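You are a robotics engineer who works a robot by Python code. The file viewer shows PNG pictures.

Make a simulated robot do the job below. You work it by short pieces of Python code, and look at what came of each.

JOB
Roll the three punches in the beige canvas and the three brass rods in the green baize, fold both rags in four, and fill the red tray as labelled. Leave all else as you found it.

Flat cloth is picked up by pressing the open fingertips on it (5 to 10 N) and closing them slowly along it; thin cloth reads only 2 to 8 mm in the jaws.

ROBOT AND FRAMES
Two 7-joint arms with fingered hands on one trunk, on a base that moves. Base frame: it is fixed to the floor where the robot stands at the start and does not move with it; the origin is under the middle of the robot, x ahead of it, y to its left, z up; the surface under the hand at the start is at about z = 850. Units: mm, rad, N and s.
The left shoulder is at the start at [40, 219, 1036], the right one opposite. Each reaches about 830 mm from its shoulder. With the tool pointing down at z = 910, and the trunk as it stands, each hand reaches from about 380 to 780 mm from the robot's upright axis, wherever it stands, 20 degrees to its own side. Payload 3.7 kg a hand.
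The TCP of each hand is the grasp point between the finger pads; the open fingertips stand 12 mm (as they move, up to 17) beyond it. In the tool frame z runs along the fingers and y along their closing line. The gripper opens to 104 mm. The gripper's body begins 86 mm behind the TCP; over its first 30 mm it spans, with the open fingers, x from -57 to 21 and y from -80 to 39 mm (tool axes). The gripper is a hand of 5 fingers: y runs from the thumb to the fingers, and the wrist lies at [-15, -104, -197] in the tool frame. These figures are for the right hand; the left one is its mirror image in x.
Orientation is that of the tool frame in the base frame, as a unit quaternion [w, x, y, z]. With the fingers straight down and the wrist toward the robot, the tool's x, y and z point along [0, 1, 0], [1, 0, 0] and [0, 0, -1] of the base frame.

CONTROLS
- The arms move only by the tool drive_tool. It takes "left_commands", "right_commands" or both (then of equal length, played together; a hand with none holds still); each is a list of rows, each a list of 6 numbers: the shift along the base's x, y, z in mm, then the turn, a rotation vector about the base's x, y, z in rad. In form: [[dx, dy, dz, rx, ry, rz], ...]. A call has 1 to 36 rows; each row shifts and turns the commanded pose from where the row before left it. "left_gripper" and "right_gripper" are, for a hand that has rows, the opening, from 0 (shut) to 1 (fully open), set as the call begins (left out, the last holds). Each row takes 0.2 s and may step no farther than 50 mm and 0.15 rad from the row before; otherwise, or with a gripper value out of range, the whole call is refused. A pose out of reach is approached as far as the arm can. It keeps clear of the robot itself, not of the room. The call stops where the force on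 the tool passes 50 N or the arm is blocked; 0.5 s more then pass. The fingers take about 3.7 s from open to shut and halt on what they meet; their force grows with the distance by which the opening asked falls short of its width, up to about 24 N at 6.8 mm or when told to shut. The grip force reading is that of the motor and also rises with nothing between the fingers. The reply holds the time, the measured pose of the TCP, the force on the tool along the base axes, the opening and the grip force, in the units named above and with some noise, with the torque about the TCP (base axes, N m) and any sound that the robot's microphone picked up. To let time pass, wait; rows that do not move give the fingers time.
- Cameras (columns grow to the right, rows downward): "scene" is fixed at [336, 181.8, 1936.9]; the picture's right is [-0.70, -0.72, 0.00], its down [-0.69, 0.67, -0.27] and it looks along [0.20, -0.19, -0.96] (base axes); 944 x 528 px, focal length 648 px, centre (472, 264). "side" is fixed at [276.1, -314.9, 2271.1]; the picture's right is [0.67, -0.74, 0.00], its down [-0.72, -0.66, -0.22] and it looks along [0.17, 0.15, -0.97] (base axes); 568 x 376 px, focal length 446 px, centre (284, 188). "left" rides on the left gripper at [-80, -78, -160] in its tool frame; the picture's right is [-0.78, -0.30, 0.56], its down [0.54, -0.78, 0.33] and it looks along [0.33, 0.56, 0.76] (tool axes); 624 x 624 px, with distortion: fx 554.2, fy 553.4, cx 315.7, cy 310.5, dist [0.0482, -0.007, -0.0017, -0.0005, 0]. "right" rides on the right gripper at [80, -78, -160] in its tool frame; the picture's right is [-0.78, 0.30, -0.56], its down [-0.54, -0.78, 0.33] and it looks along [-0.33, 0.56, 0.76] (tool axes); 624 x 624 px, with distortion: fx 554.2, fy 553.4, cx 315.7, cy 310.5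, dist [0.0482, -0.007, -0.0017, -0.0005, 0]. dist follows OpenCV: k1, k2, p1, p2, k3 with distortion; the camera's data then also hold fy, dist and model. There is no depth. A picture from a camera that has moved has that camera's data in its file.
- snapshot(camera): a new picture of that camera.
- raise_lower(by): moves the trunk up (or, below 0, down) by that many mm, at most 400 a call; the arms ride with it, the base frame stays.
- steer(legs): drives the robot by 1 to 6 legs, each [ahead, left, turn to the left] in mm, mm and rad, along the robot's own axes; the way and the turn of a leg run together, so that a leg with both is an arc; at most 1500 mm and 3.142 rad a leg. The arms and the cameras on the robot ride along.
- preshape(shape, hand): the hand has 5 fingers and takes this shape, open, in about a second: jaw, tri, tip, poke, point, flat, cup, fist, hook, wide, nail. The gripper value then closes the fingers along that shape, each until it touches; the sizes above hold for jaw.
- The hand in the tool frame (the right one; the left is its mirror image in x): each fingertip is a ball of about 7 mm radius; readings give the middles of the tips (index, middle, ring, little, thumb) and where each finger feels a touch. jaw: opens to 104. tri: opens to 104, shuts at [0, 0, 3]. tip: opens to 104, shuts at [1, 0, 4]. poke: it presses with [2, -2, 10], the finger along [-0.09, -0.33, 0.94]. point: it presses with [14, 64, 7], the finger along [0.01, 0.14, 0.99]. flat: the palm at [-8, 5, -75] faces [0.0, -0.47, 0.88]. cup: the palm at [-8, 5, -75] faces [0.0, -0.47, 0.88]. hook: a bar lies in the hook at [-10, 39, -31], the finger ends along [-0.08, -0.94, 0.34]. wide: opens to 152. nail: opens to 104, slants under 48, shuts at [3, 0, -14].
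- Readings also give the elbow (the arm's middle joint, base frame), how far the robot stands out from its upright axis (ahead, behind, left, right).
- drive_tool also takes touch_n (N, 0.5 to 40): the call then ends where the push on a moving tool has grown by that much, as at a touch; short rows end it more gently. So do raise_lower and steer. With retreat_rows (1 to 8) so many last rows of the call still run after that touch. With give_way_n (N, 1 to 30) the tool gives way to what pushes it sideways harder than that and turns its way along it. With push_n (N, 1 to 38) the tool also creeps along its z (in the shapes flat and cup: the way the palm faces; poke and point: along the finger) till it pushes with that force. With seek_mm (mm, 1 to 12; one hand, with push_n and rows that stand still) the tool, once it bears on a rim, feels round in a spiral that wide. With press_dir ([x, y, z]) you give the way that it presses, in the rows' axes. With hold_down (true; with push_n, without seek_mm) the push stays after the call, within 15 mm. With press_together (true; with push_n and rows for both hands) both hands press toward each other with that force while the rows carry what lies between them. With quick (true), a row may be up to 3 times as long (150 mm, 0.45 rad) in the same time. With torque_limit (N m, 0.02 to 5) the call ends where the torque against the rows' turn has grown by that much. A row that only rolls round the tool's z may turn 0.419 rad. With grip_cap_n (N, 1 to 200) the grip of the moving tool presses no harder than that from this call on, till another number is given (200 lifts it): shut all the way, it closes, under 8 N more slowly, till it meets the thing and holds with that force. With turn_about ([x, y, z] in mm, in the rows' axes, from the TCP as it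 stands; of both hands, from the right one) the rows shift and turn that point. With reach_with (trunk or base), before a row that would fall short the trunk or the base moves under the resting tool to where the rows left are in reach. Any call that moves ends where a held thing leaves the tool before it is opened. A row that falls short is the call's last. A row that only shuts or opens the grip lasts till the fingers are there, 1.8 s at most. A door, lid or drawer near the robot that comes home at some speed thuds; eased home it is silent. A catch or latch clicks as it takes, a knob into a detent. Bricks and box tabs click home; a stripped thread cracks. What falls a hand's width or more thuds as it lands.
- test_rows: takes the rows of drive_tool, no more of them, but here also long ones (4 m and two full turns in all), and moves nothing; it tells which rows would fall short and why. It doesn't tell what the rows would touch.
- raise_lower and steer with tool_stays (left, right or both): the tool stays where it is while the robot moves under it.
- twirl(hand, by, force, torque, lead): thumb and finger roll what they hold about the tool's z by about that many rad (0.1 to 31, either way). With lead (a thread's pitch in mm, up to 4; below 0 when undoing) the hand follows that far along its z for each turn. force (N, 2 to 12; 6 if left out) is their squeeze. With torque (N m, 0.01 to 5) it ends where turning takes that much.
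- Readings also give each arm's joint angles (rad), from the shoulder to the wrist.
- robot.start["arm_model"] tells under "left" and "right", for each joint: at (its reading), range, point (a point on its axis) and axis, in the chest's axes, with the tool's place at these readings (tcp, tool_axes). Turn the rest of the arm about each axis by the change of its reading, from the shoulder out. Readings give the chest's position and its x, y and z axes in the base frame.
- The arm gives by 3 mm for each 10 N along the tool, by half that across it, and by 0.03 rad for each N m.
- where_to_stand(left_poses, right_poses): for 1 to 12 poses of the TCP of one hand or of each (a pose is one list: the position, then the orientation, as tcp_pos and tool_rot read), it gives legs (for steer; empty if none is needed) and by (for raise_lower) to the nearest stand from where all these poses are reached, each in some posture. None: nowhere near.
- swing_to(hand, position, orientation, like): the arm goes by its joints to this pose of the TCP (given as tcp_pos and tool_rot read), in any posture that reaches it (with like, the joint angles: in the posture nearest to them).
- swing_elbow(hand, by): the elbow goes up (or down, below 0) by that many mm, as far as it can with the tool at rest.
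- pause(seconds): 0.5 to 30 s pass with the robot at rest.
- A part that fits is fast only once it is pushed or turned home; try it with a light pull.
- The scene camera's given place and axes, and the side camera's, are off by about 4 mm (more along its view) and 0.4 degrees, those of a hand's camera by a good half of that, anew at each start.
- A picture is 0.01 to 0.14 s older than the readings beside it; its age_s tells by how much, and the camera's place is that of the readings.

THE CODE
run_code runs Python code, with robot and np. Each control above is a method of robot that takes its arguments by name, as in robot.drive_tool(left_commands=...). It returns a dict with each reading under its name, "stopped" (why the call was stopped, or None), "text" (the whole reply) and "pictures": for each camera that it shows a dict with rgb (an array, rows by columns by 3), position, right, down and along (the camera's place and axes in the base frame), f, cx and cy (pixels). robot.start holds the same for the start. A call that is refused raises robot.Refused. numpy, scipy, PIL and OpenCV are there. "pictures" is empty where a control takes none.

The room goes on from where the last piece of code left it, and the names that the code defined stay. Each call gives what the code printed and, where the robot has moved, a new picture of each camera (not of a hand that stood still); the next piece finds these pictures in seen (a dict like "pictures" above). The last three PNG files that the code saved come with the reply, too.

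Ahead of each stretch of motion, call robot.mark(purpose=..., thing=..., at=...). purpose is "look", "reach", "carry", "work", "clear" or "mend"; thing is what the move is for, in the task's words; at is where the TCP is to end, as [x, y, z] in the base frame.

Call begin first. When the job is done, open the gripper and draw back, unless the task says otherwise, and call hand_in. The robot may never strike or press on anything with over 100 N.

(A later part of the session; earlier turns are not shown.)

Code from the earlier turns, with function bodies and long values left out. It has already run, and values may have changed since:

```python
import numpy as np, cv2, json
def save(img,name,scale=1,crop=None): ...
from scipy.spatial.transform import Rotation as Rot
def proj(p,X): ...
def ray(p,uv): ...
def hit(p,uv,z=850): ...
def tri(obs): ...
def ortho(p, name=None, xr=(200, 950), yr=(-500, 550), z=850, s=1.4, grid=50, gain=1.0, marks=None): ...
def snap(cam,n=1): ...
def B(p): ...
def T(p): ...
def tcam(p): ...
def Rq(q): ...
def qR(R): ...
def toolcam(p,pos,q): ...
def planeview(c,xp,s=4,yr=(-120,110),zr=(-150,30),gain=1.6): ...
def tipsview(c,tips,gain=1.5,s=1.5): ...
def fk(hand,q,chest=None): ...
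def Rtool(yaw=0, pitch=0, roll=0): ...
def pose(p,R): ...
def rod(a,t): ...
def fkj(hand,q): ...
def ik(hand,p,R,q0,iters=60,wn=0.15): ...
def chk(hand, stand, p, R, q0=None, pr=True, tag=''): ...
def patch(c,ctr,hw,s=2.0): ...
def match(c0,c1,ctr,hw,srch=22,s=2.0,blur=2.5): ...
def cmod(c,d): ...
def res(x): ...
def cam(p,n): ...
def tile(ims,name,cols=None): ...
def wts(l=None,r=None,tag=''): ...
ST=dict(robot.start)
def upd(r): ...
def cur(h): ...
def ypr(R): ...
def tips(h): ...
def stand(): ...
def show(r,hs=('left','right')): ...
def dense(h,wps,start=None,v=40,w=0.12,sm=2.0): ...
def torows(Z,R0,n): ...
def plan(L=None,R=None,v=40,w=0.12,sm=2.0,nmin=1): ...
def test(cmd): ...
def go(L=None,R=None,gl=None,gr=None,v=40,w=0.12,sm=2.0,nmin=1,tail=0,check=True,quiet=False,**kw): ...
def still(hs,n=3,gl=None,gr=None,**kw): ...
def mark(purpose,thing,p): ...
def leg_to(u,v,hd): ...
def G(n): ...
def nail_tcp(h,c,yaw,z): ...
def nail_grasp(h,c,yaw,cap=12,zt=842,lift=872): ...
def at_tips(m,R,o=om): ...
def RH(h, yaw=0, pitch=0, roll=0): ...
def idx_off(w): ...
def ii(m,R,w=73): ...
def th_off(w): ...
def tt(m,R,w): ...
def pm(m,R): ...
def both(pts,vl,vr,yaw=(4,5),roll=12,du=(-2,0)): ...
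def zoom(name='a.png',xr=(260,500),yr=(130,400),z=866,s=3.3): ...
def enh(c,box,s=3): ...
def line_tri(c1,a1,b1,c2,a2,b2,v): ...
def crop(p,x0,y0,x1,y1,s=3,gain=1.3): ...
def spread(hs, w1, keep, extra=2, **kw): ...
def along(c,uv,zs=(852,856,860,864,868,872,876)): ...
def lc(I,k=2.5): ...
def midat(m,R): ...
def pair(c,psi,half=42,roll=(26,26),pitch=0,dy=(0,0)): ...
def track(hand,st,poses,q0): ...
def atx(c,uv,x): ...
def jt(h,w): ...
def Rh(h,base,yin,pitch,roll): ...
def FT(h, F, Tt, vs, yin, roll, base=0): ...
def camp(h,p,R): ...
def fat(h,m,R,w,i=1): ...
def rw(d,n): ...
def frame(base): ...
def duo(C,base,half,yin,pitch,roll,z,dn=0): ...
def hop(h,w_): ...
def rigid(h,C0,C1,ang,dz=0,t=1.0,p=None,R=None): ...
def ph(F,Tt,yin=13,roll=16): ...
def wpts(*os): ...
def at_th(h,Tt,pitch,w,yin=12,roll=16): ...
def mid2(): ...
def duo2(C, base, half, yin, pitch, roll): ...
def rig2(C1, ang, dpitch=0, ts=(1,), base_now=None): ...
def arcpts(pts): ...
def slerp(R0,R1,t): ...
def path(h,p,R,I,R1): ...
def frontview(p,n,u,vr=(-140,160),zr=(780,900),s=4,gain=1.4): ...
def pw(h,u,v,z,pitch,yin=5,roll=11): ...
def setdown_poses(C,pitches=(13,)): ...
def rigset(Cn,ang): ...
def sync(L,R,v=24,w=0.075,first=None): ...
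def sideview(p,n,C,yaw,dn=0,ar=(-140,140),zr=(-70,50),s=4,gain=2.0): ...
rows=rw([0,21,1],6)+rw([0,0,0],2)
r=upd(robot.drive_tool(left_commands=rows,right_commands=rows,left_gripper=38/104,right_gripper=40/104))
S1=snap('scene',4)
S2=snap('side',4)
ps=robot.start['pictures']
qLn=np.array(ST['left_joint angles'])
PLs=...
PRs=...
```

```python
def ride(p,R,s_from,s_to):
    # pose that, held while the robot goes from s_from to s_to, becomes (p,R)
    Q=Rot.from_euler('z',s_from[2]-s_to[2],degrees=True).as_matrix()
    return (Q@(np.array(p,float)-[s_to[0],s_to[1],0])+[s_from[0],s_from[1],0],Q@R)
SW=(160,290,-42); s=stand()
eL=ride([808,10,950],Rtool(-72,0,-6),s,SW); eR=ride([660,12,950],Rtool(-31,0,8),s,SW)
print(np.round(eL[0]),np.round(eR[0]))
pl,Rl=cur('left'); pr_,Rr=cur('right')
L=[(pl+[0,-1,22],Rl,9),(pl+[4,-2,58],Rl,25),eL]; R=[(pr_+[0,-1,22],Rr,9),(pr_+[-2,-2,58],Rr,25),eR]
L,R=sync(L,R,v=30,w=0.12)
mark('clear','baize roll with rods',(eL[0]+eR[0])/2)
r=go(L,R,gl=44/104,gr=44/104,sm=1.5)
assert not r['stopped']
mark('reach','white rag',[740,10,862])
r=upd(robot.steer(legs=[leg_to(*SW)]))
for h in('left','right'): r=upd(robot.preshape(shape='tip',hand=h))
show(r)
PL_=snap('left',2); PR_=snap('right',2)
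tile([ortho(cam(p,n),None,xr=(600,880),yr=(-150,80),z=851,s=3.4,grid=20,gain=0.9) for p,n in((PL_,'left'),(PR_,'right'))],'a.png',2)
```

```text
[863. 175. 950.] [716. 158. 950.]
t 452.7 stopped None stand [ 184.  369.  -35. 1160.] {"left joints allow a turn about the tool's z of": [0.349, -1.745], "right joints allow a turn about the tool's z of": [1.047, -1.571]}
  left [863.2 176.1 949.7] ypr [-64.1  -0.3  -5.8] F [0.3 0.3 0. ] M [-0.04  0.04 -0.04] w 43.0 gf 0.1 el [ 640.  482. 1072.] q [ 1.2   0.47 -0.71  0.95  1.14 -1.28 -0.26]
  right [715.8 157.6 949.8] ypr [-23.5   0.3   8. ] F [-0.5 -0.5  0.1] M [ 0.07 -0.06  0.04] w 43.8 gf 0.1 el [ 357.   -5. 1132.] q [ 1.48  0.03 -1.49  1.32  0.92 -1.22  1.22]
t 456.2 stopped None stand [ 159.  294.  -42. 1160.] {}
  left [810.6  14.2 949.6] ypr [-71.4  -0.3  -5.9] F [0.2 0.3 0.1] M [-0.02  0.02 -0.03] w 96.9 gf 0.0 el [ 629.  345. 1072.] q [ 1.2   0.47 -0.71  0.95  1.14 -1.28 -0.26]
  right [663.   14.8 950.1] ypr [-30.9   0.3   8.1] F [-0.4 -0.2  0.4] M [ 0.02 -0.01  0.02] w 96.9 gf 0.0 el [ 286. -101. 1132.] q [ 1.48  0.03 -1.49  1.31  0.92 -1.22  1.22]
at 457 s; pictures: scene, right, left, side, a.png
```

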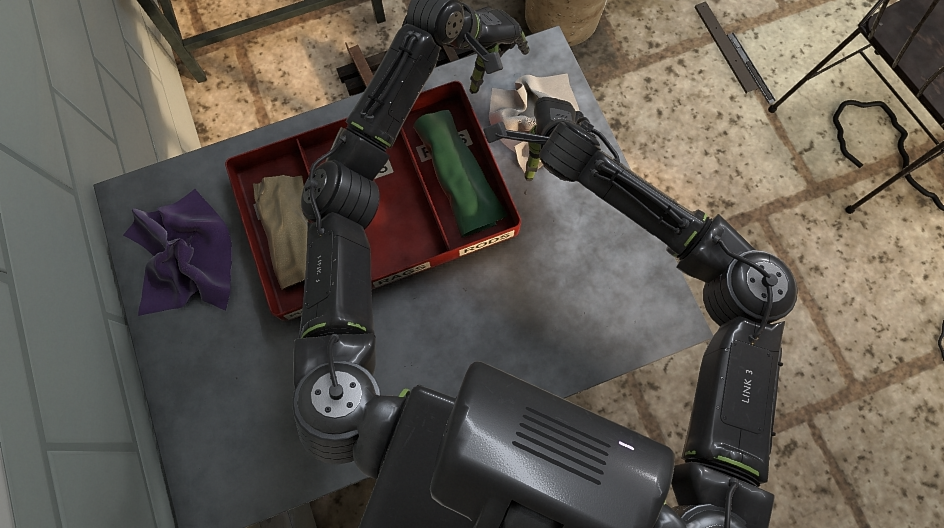

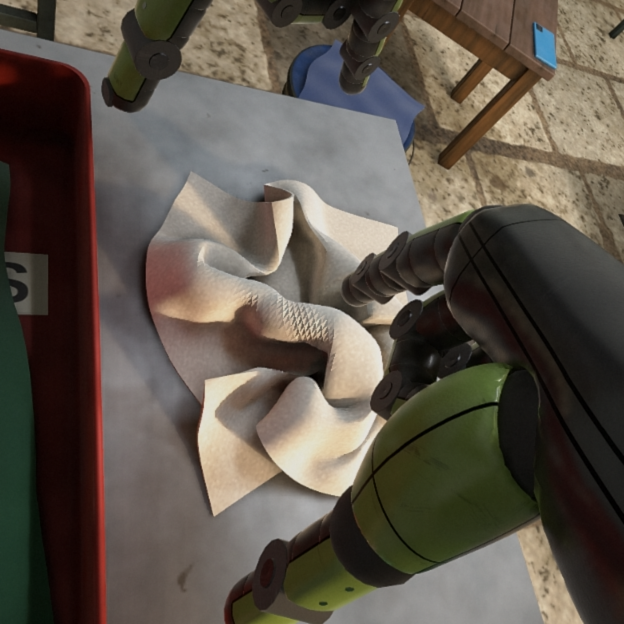

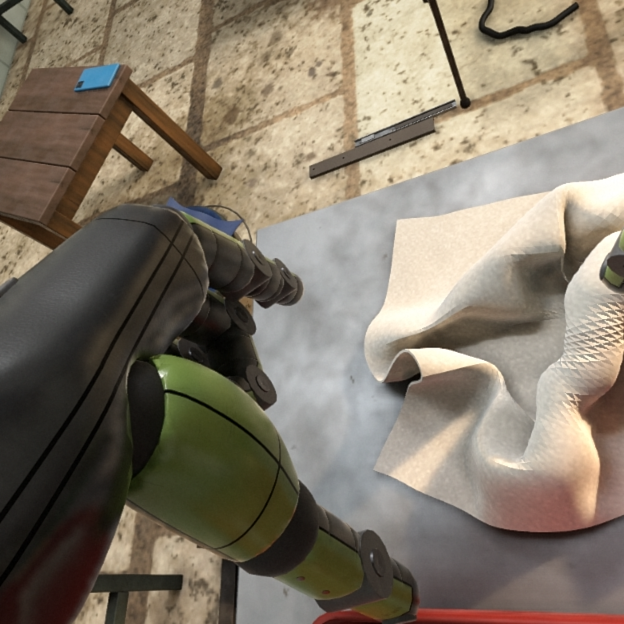

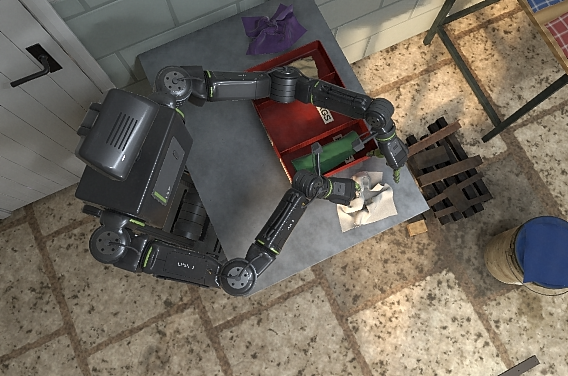

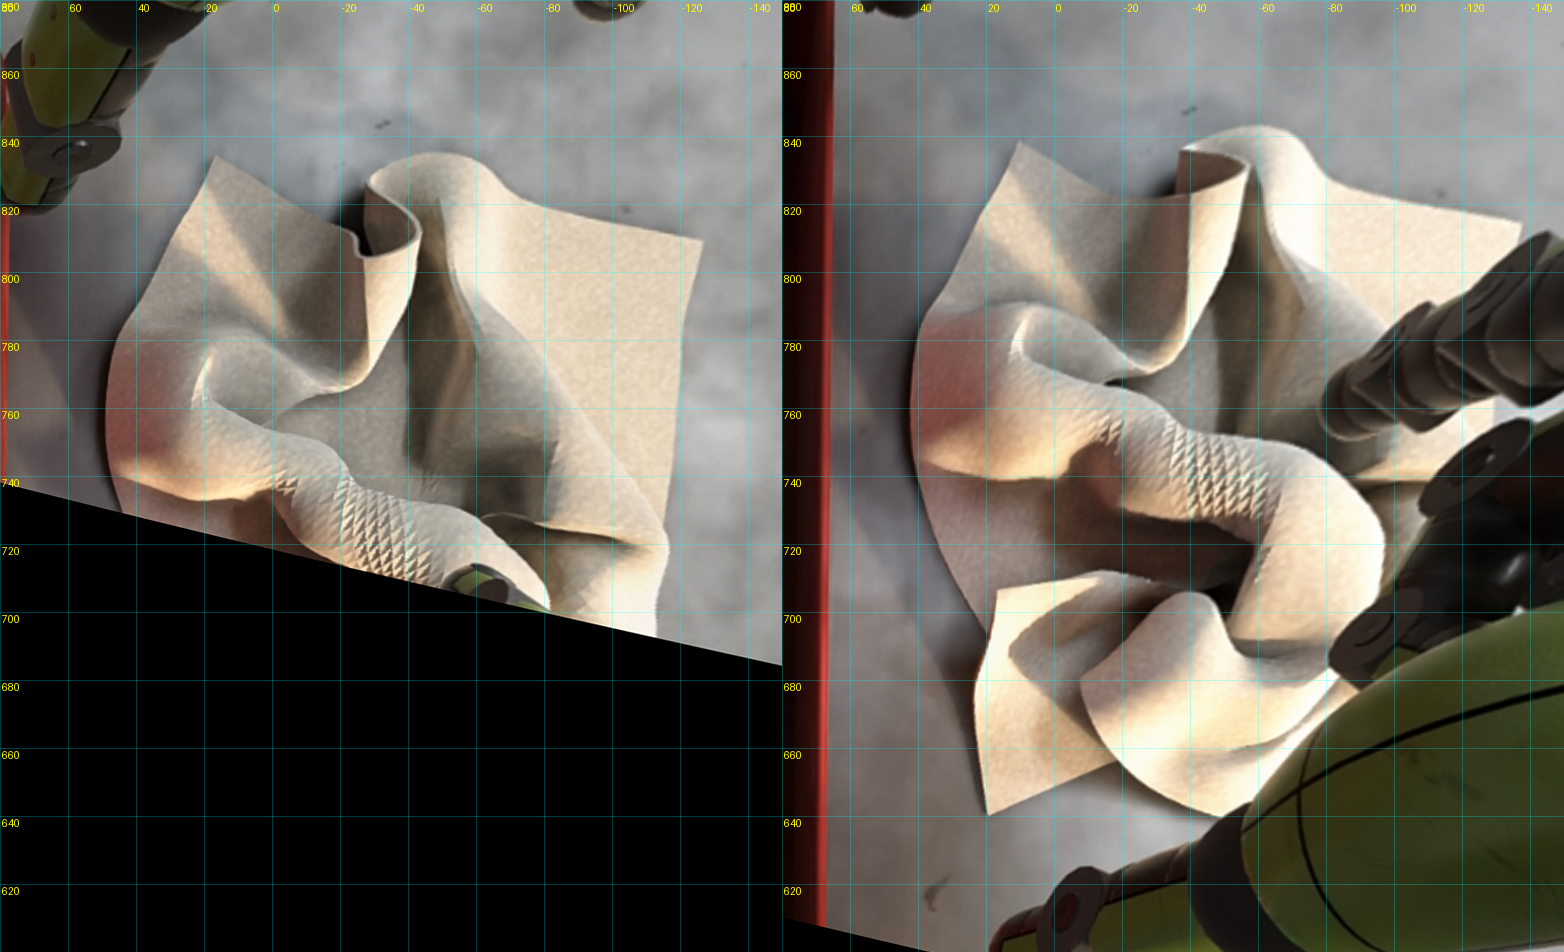

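```python
RLw=Rtool(-75,0,-4); RRw=Rtool(-12,0,2)
pL=np.array([807.4,9.4,865.5]); pR=np.array([665.5,11.5,865.5])
mark('reach','white rag',(pL+pR)/2)
L=[(pL+[1,3,32],RLw,-8),(pL,RLw,-5)]; R=[(pR+[-9,6,32],RRw,-8),(pR+[-4,2,6],RRw,-3.5),(pR,RRw,-1.5)]
r=go(L,R,gl=25/104,gr=25/104,sm=1.5)
for h in('left','right'): print(np.round(tips(h)[[0,4]],1))
PL_=snap('left',2); PR_=snap('right',2)
tile([ortho(cam(p,n),None,xr=xr,yr=(-50,70),z=851,s=6,grid=10,gain=1.0,marks=tips(n)[[0,4]]) for p,n,xr in((PL_,'left',(750,870)),(PR_,'right',(610,730)))],'a.png',2)
```

```text
t 460.8 stopped None stand [ 159.  294.  -42. 1160.] {"left joints allow a turn about the tool's z of": [0.349, -1.745], "right joints allow a turn about the tool's z of": [1.047, -1.047]}
  left [807.6   8.9 865.4] ypr [-75.   -0.1  -4. ] F [0.3 0.5 0.1] M [-0.04  0.06 -0.03] w 26.2 gf 0.0 el [ 615.  341. 1038.] q [ 1.09  0.43 -0.71  0.86  1.14 -1.14 -0.42]
  right [665.5  10.3 865.4] ypr [-12.3  -0.2   2.3] F [-0.3 -0.   0.5] M [ 0.   -0.01  0.  ] w 22.8 gf 0.0 el [ 283.  -95. 1091.] q [ 1.35  0.02 -1.56  1.18  0.94 -0.98  0.81]
[[813.4  -9.4 862. ]
 [801.9  29.5 862. ]]
[[684.3   6.  861.2]
 [646.3  15.1 862.3]]
at 461 s; pictures: scene, right, left, side, a.png
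```

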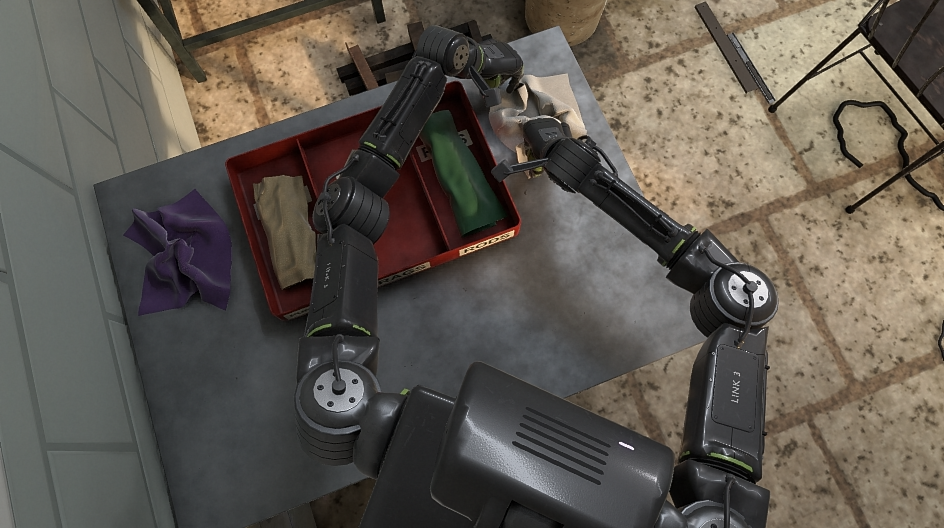

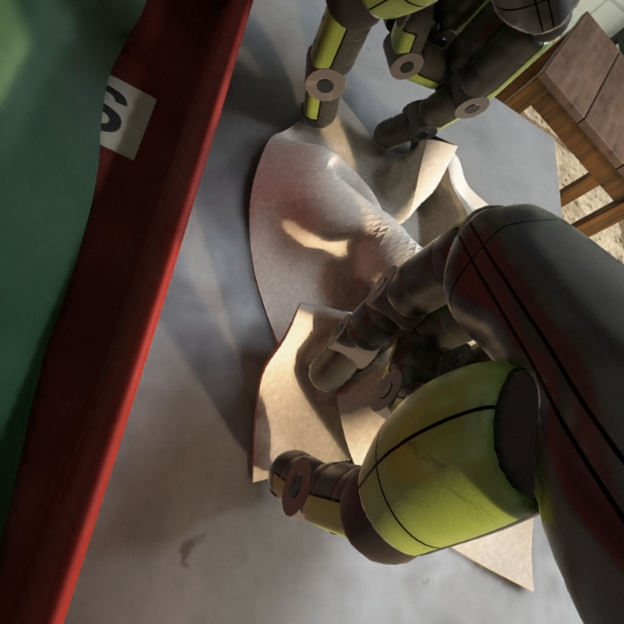

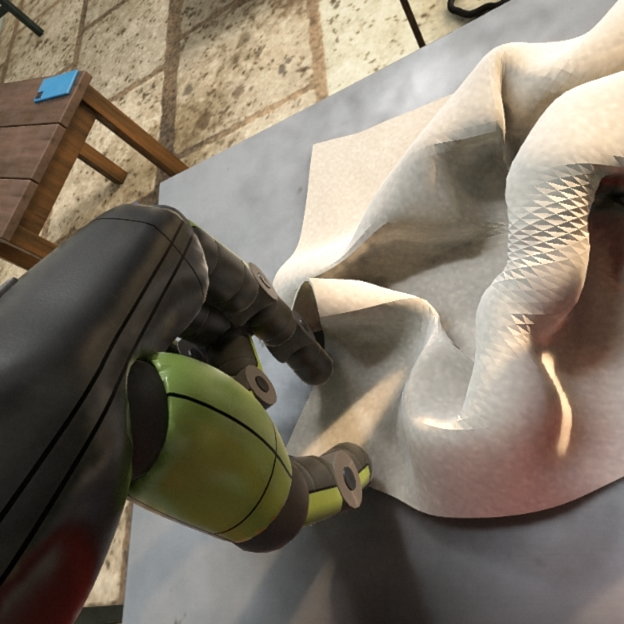

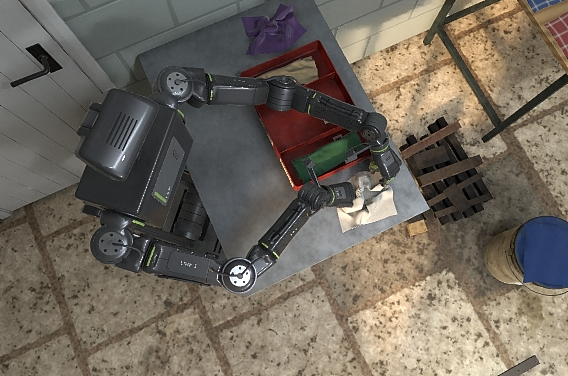

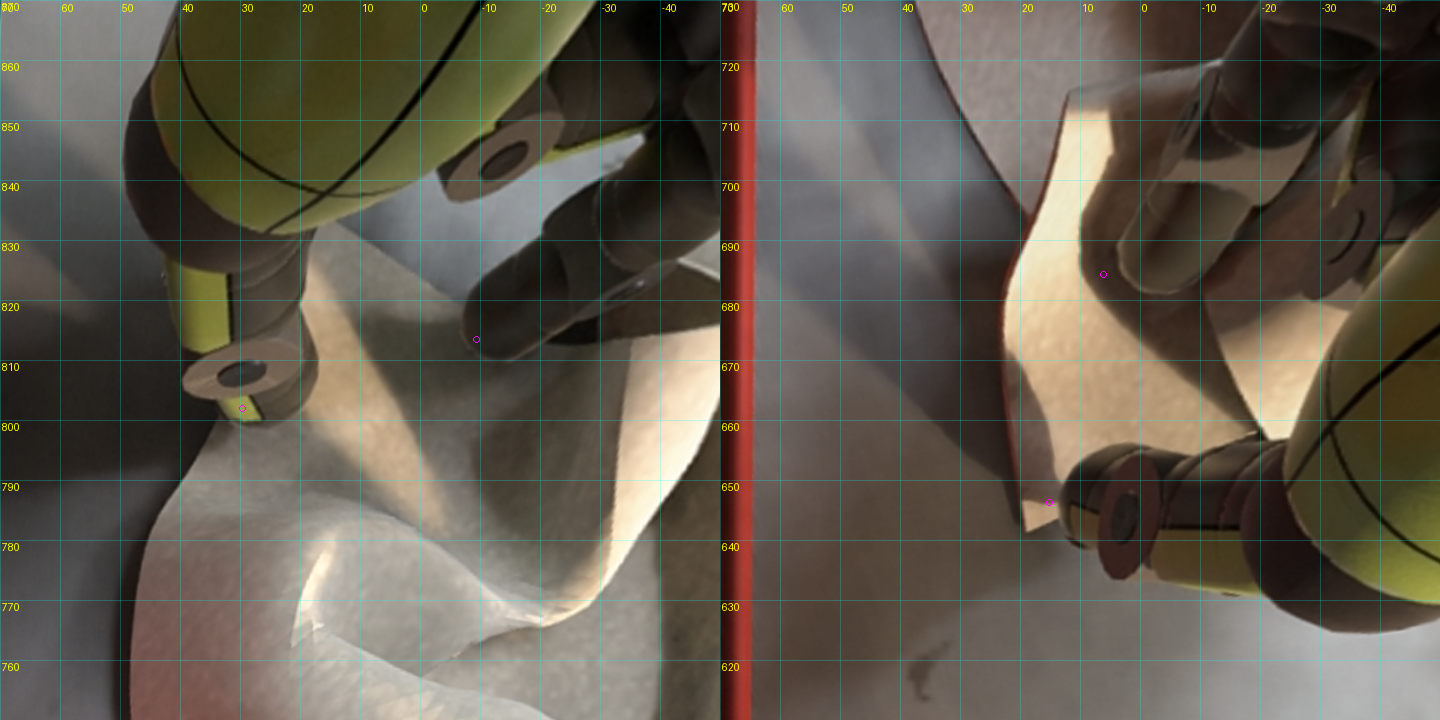

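```python
r=upd(robot.drive_tool(left_commands=rw([-3,-1,-2],2)+rw([0,0,-1.5],1)+rw([0,0,0],2),right_commands=rw([2,-0.5,-2],2)+rw([0,0,-1.5],1)+rw([0,0,0],2),push_n=6,press_dir=[0,0,-1])); show(r)
for h in('left','right'): print(np.round(tips(h)[[0,4]],1))
r=upd(robot.drive_tool(left_commands=rw([0,0,0],8),right_commands=rw([8,-1.7,0],5)+rw([0,0,0],3),push_n=6,press_dir=[0,0,-1],left_gripper=0,right_gripper=0,grip_cap_n=12)); show(r)
for h in('left','right'): print(np.round(tips(h)[[0,4]],1))
```

```text
t 462.3 stopped None stand [ 159.  294.  -42. 1160.] {'left_mean force': [1.23, 0.98, 7.89], 'right_mean force': [-1.38, -0.12, 7.11], "left joints allow a turn about the tool's z of": [0.349, -1.92], "right joints allow a turn about the tool's z of": [1.047, -1.047]}
  left [804.8   7.4 862.6] ypr [-75.    0.2  -3.9] F [0.7 1.6 8.5] M [ 0.09  0.02 -0.02] w 22.0 gf 0.1 el [ 613.  339. 1035.] q [ 1.08  0.42 -0.71  0.86  1.13 -1.13 -0.42]
  right [667.7  10.3 860.9] ypr [-12.2   0.1   2.4] F [-0.8 -0.3  7. ] M [-0.02 -0.09  0.  ] w 27.6 gf 6.0 el [ 285.  -92. 1087.] q [ 1.34  0.01 -1.56  1.16  0.93 -0.96  0.8 ]
[[810.6 -10.9 859.3]
 [799.5  27.  860.5]]
[[686.5   5.9 856.8]
 [646.9  15.2 859.3]]
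t 464.4 stopped None stand [ 159.  294.  -42. 1160.] {'left_mean force': [-0.11, 0.69, 6.33], 'right_mean force': [-1.99, 0.65, 6.5], 'right_touch': [None, None, None, None, [5.0, -11.3, 11.3]], "left joints allow a turn about the tool's z of": [0.349, -1.745], "right joints allow a turn about the tool's z of": [1.047, -1.047]}
  left [803.9   8.1 862.7] ypr [-75.1   0.1  -4. ] F [-0.6  0.7  5. ] M [-0.02  0.07 -0.01] w 0.0 gf 12.0 el [ 613.  340. 1035.] q [ 1.08  0.42 -0.71  0.86  1.13 -1.13 -0.42]
  right [675.5   8.8 859.4] ypr [-12.3  -0.2   2.4] F [-2.1 -0.6  6.3] M [ 0.06 -0.05  0.03] w 10.8 gf 12.0 el [ 290.  -85. 1087.] q [ 1.33 -0.02 -1.55  1.1   0.95 -0.95  0.76]
[[802.7   4.6 859. ]
 [805.4  13.6 858.4]]
[[681.6  10.  857.7]
 [667.   11.9 858.6]]
at 464 s; pictures: scene, right, left, side
```

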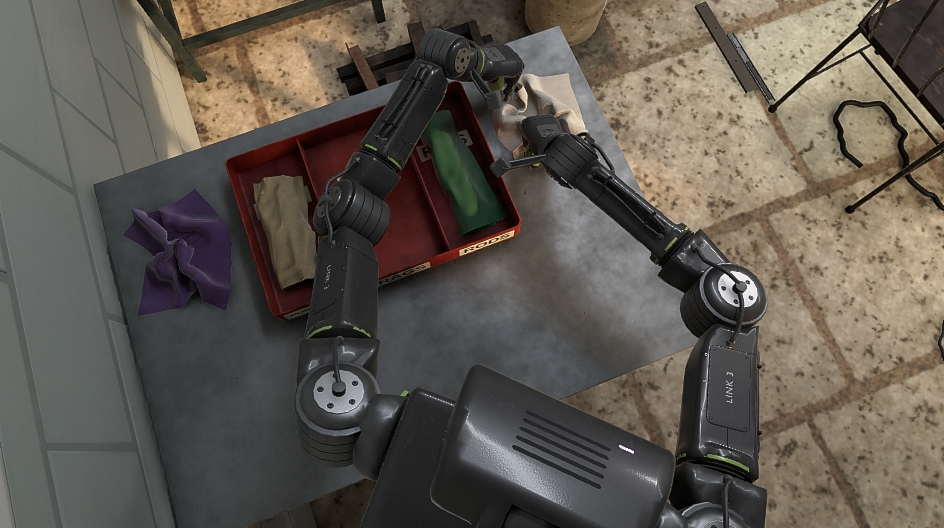

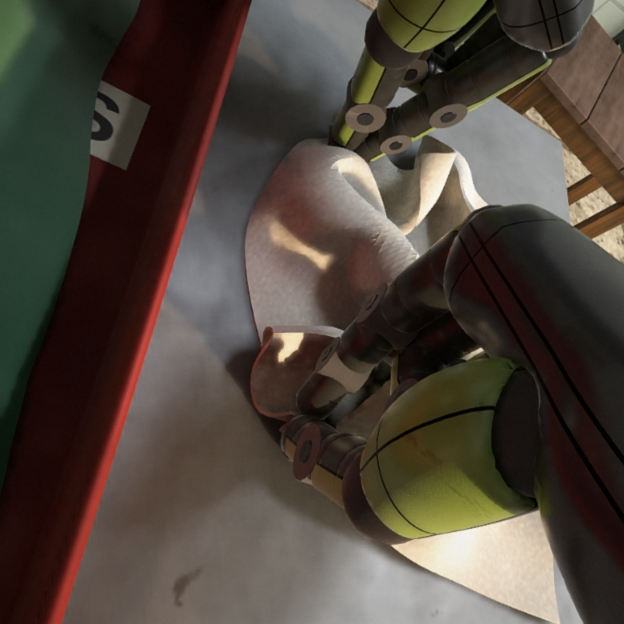

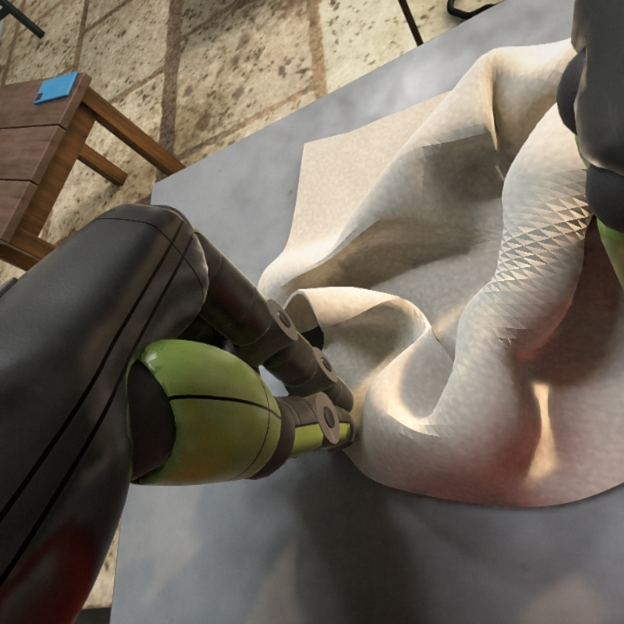

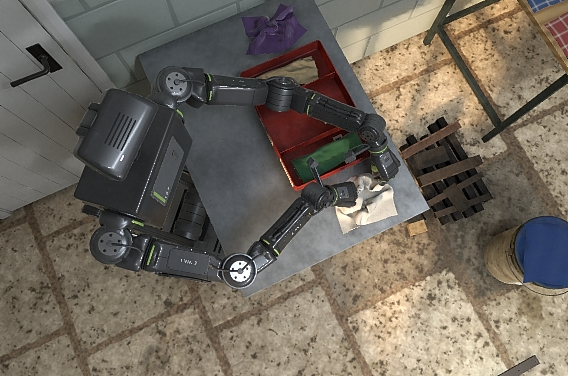

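```python
pl,Rl=cur('left'); pr_,Rr=cur('right')
mark('carry','white rag',[720,0,1110])
L,R=sync([(pl+[0,0,14],Rl,6),(pl+[3,2,50],Rtool(-68,0,-5),16)],[(pr_+[-2,0,14],Rr),(pr_+[-22,4,52],Rtool(-15,0,4))])
r=go(L,R,sm=1.5)
for h in('left','right'): print(np.round(tips(h)[[0,4]],1))
```

```text
t 466.9 stopped None stand [ 159.  294.  -42. 1160.] {"left joints allow a turn about the tool's z of": [0.524, -1.745], "right joints allow a turn about the tool's z of": [1.222, -1.222]}
  left [807.5  10.  909.4] ypr [-68.1  -0.1  -4.8] F [ 0.1  0.2 -0.1] M [-0.03  0.02 -0.02] w 0.0 gf 2.9 el [ 621.  349. 1047.] q [ 1.12  0.46 -0.71  0.99  1.06 -1.2  -0.19]
  right [653.9  13.2 908.1] ypr [-14.7   0.1   3.7] F [-0.6 -0.8  0. ] M [ 0.11 -0.08  0.06] w 10.1 gf 11.8 el [ 276. -109. 1107.] q [ 1.4   0.07 -1.5   1.31  0.94 -1.08  0.89]
[[807.2   5.  906.4]
 [806.   15.9 907. ]]
[[660.   14.2 906.5]
 [646.5  16.4 907.2]]
at 467 s; pictures: scene, right, left, side
```

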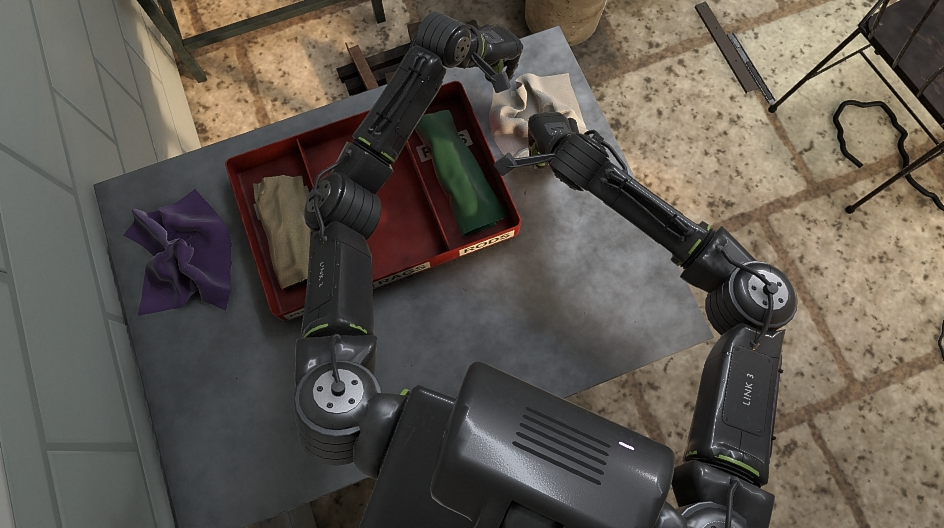

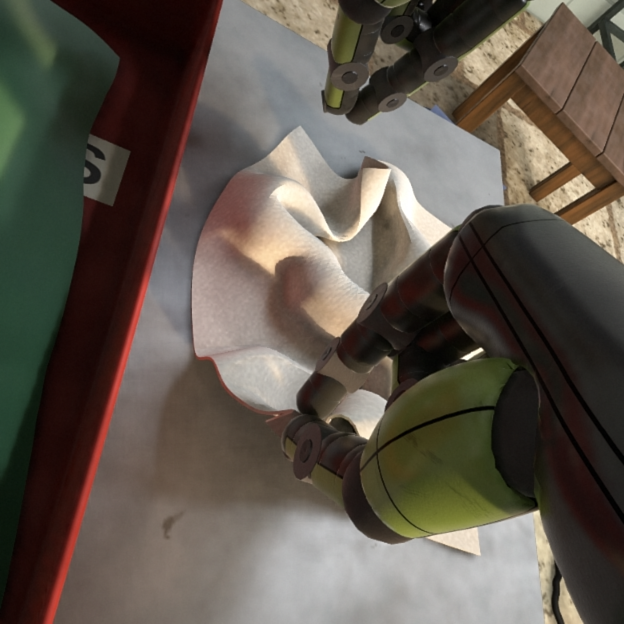

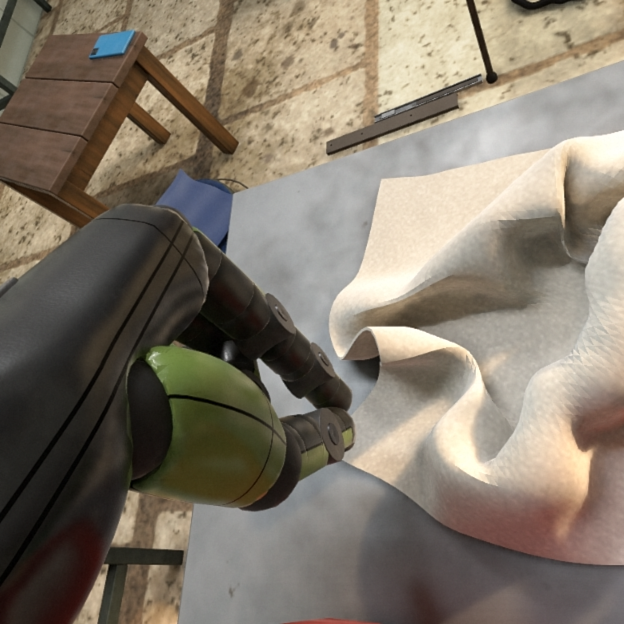

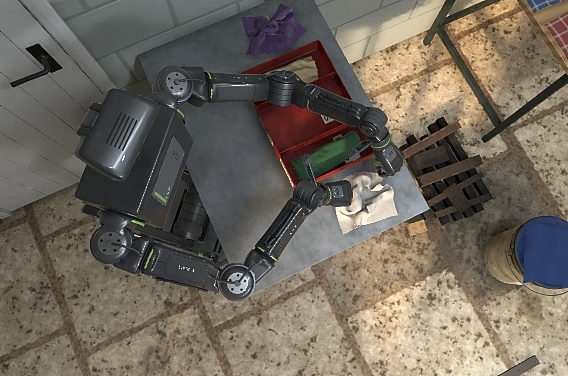

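```python
PL_=snap('left',2); PR_=snap('right',2)
tile([ortho(cam(p,n),None,xr=(720,870),yr=(-60,70),z=851,s=5,grid=10,gain=1.0) for p,n in((PL_,'left'),(PR_,'right'),(snap('scene',3),'scene'))],'a.png',3)
tile([crop(PR_,150,280,450,520,4,1.8)],'b.png')
print(ST['right_fingertips'])
```

```text
[[2.4, 5.7, 1.8], [-9.3, -2.3, -57.7], [-24.6, -3.9, -66.0], [-37.2, -5.9, -71.2], [1.1, -7.9, 1.0]]
at 467 s; pictures: a.png, b.png
```

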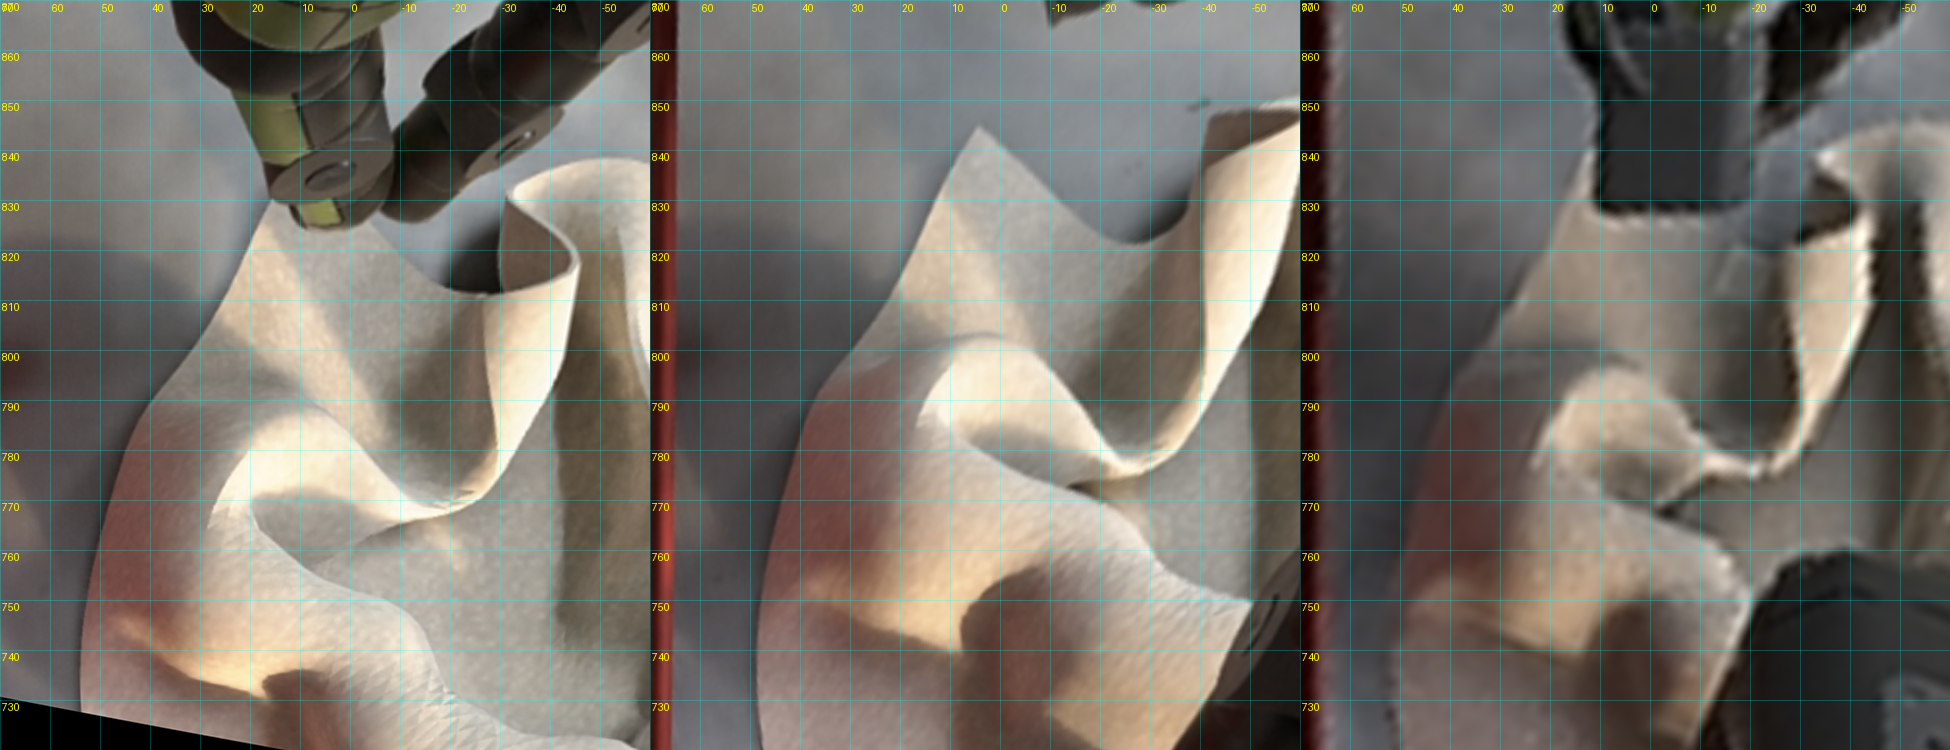

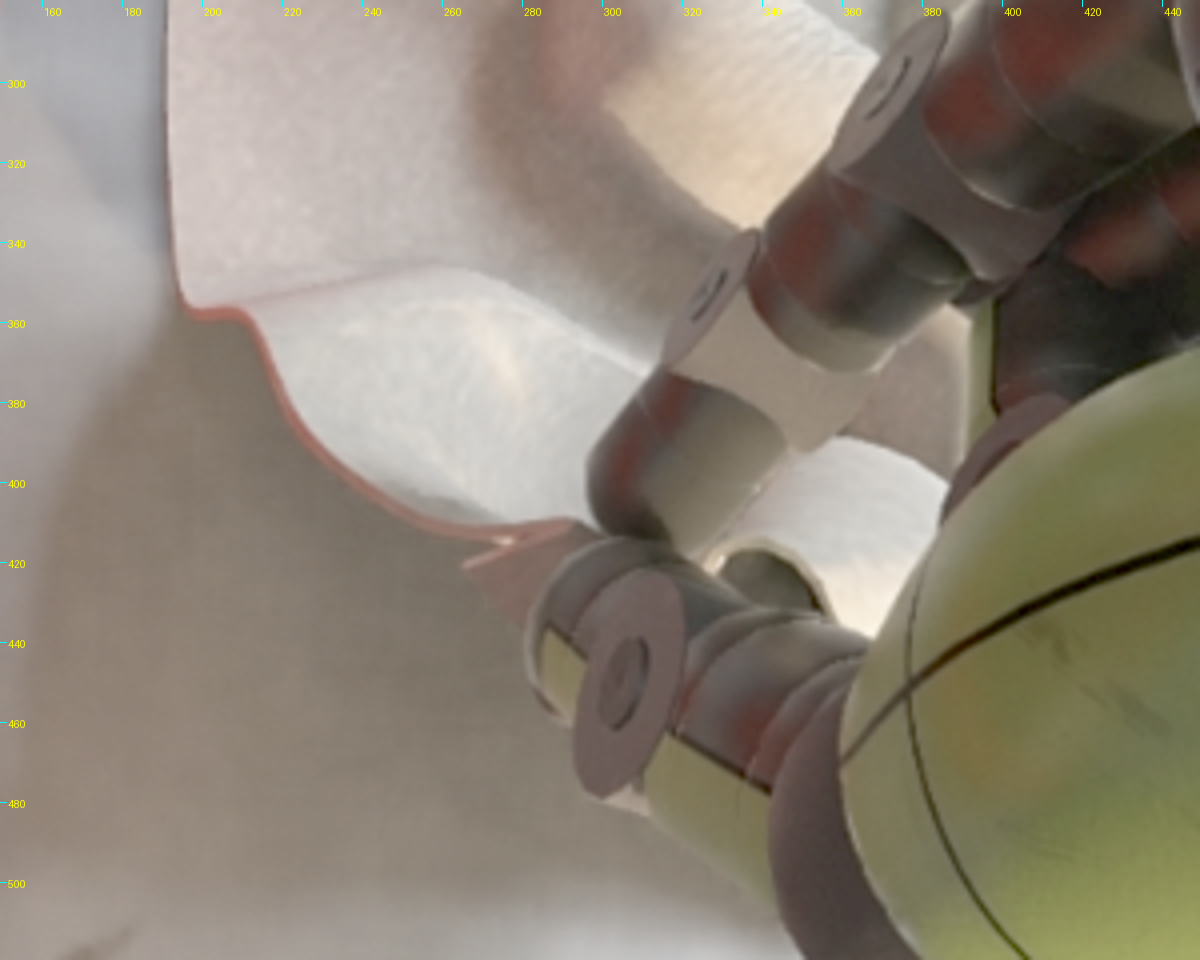

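```python
pl,Rl=cur('left'); pr_,Rr=cur('right')
RLw=Rtool(-27,0,6); pL=np.array([806,21.5,866.])
mark('mend','white rag',pL)
L=[(pL+[0,-2,30],RLw,-7),(pL,RLw,-4)]; R=[(pr_+[-3,0,-6],Rtool(-17,20,6),-6),(pr_+[-3,0,-8],Rtool(-17,20,6),-5)]
r=go(L,R,gl=37/104,sm=1.5)
print(np.round(tips('left'),1))
PL_=snap('left',2)
tile([ortho(cam(PL_,'left'),None,xr=(750,870),yr=(-40,80),z=851,s=6,grid=10,gain=1.0,marks=tips('left')[[0,4]])],'a.png',1)
```

```text
t 468.6 stopped stopped in row 8 (right hand): the held thing left the tool; the commanded pose is now the measured one stand [ 159.  294.  -42. 1160.] {"left joints allow a turn about the tool's z of": [1.222, -1.047], "right joints allow a turn about the tool's z of": [1.745, -0.698], 'stopped in row 8 (right hand)': 'the held thing left the tool; the commanded pose is now the measured one'}
  left [805.7  18.1 896.7] ypr [-30.1  -0.1   4.9] F [ 0.2  0.4 -0.1] M [-0.04  0.02 -0.03] w 38.1 gf 0.1 el [ 611.  338. 1031.] q [ 1.07  0.42 -0.84  1.22  0.47 -1.4   0.69]
  right [650.4  12.7 902.1] ypr [-16.9  19.6   6.2] F [-0.4 -0.6  0.5] M [0.05 0.01 0.08] w 2.1 gf 0.1 el [ 235. -134. 1066.] q [ 1.26  0.22 -1.54  1.59  0.4  -0.96  1.27]
[[827.9   5.  892.6]
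 [804.1  23.3 943.7]
 [809.2  39.4 954.7]
 [814.2  49.7 962. ]
 [783.   31.4 893.9]]
at 469 s; pictures: scene, right, left, side, a.png
```

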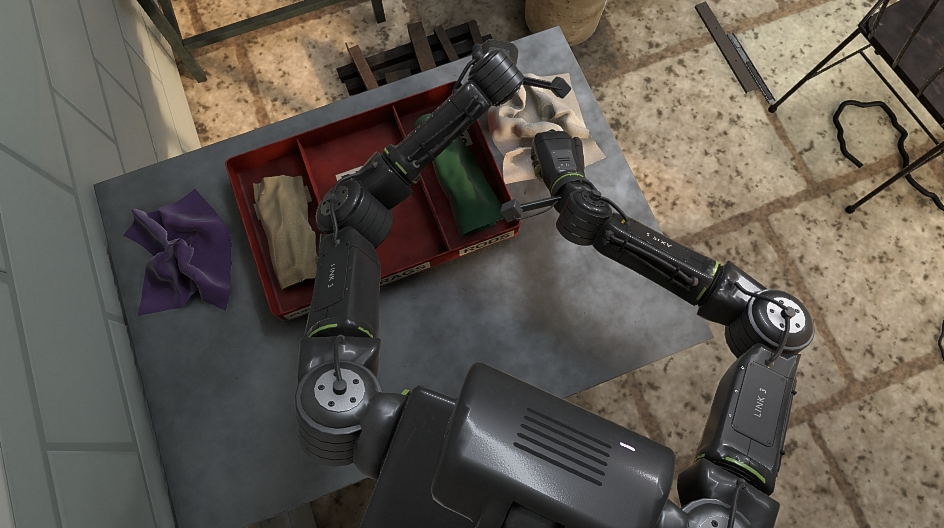

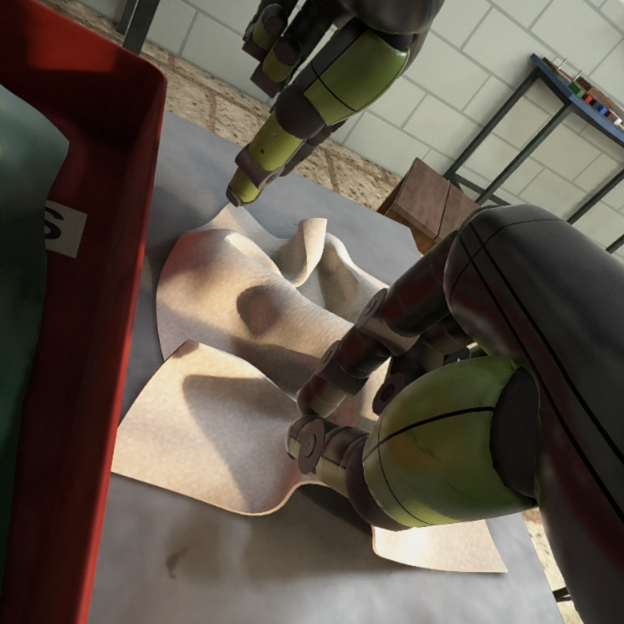

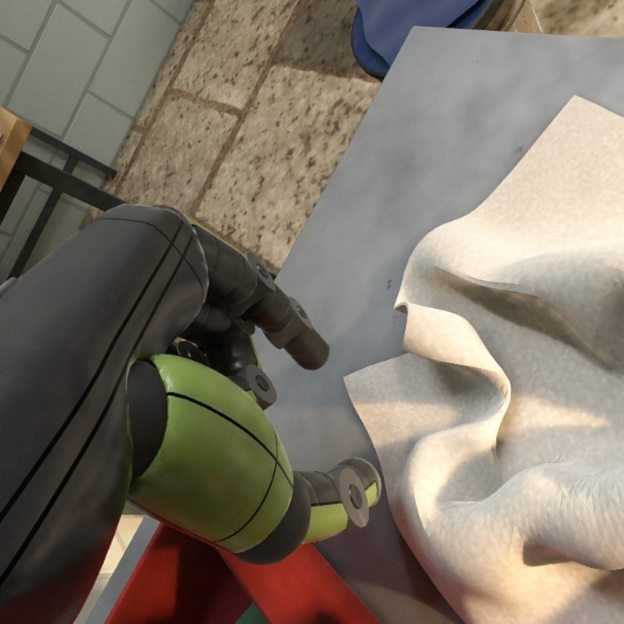

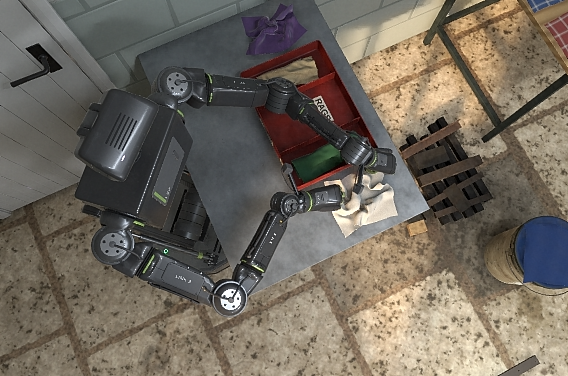

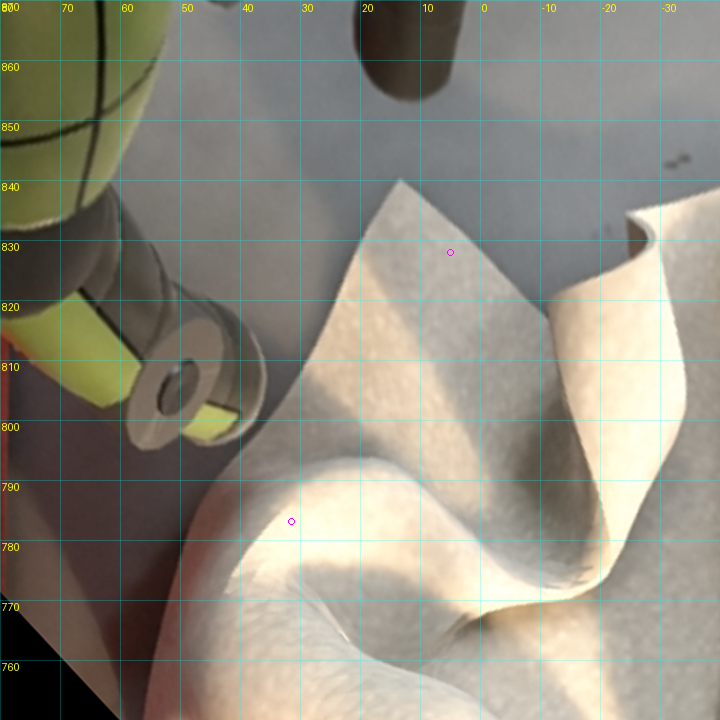

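```python
PL_=snap('left',2); PR_=snap('right',2)
tile([ortho(cam(p,n),None,xr=(580,870),yr=(-150,100),z=851.5,s=2.6,grid=20,gain=0.9) for p,n in((PL_,'left'),(PR_,'right'),(snap('scene',3),'scene'))],'a.png',3)
```

```text
at 469 s; pictures: a.png
```

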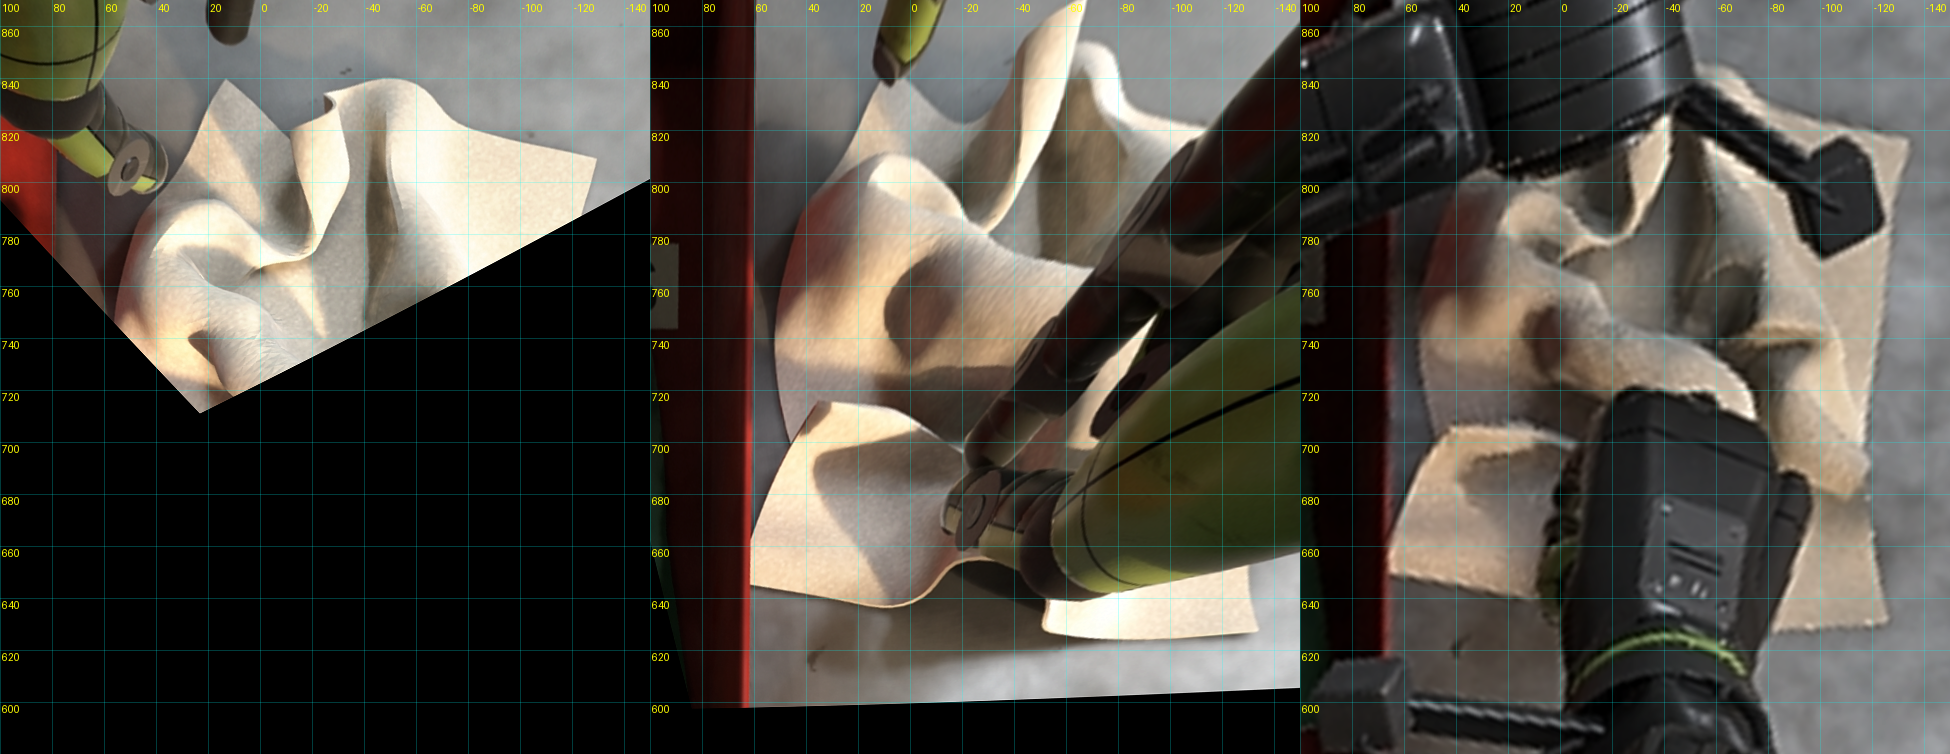

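```python
pl,Rl=cur('left'); pr_,Rr=cur('right')
RLw=Rtool(-27,0,6); pL=np.array([804,25.5,867.])
RRw=Rtool(-45,0,14); pR=np.array([673,32,867.])
for h,p,R_,w_ in(('left',pL,RLw,42),('right',pR,RRw,43)):
    print(np.round(p+R_@idx_off(w_),1),np.round(p+R_@th_off(w_),1),'cam',np.round(camp(h,p,R_)),'wrist',np.round(p+R_@np.array([-15 if h=='right' else 15,-104,-197])))
cL=camp('left',pL,RLw); print('left camera in right tool frame',np.round(RRw.T@(cL-pR)))
L=[(pL+[0,0,22],RLw,-6),(pL,RLw,-5)]; R=[(pR+[-5,-3,28],RRw,-7),(pR,RRw,-4)]
print(test(plan(L,R,sm=1.5)))
```

```text
[829.1  13.2 863. ] [778.3  38.9 864.3] cam [ 691.  -25. 1018.] wrist [ 709.   68. 1064.]
[693.8  12.5 863.1] [652.6  53.3 864.4] cam [ 645.  115. 1042.] wrist [ 555.   62. 1055.]
left camera in right tool frame [  10.   53. -153.]
every row is in reach
at 469 s; pictures: scene, side
```

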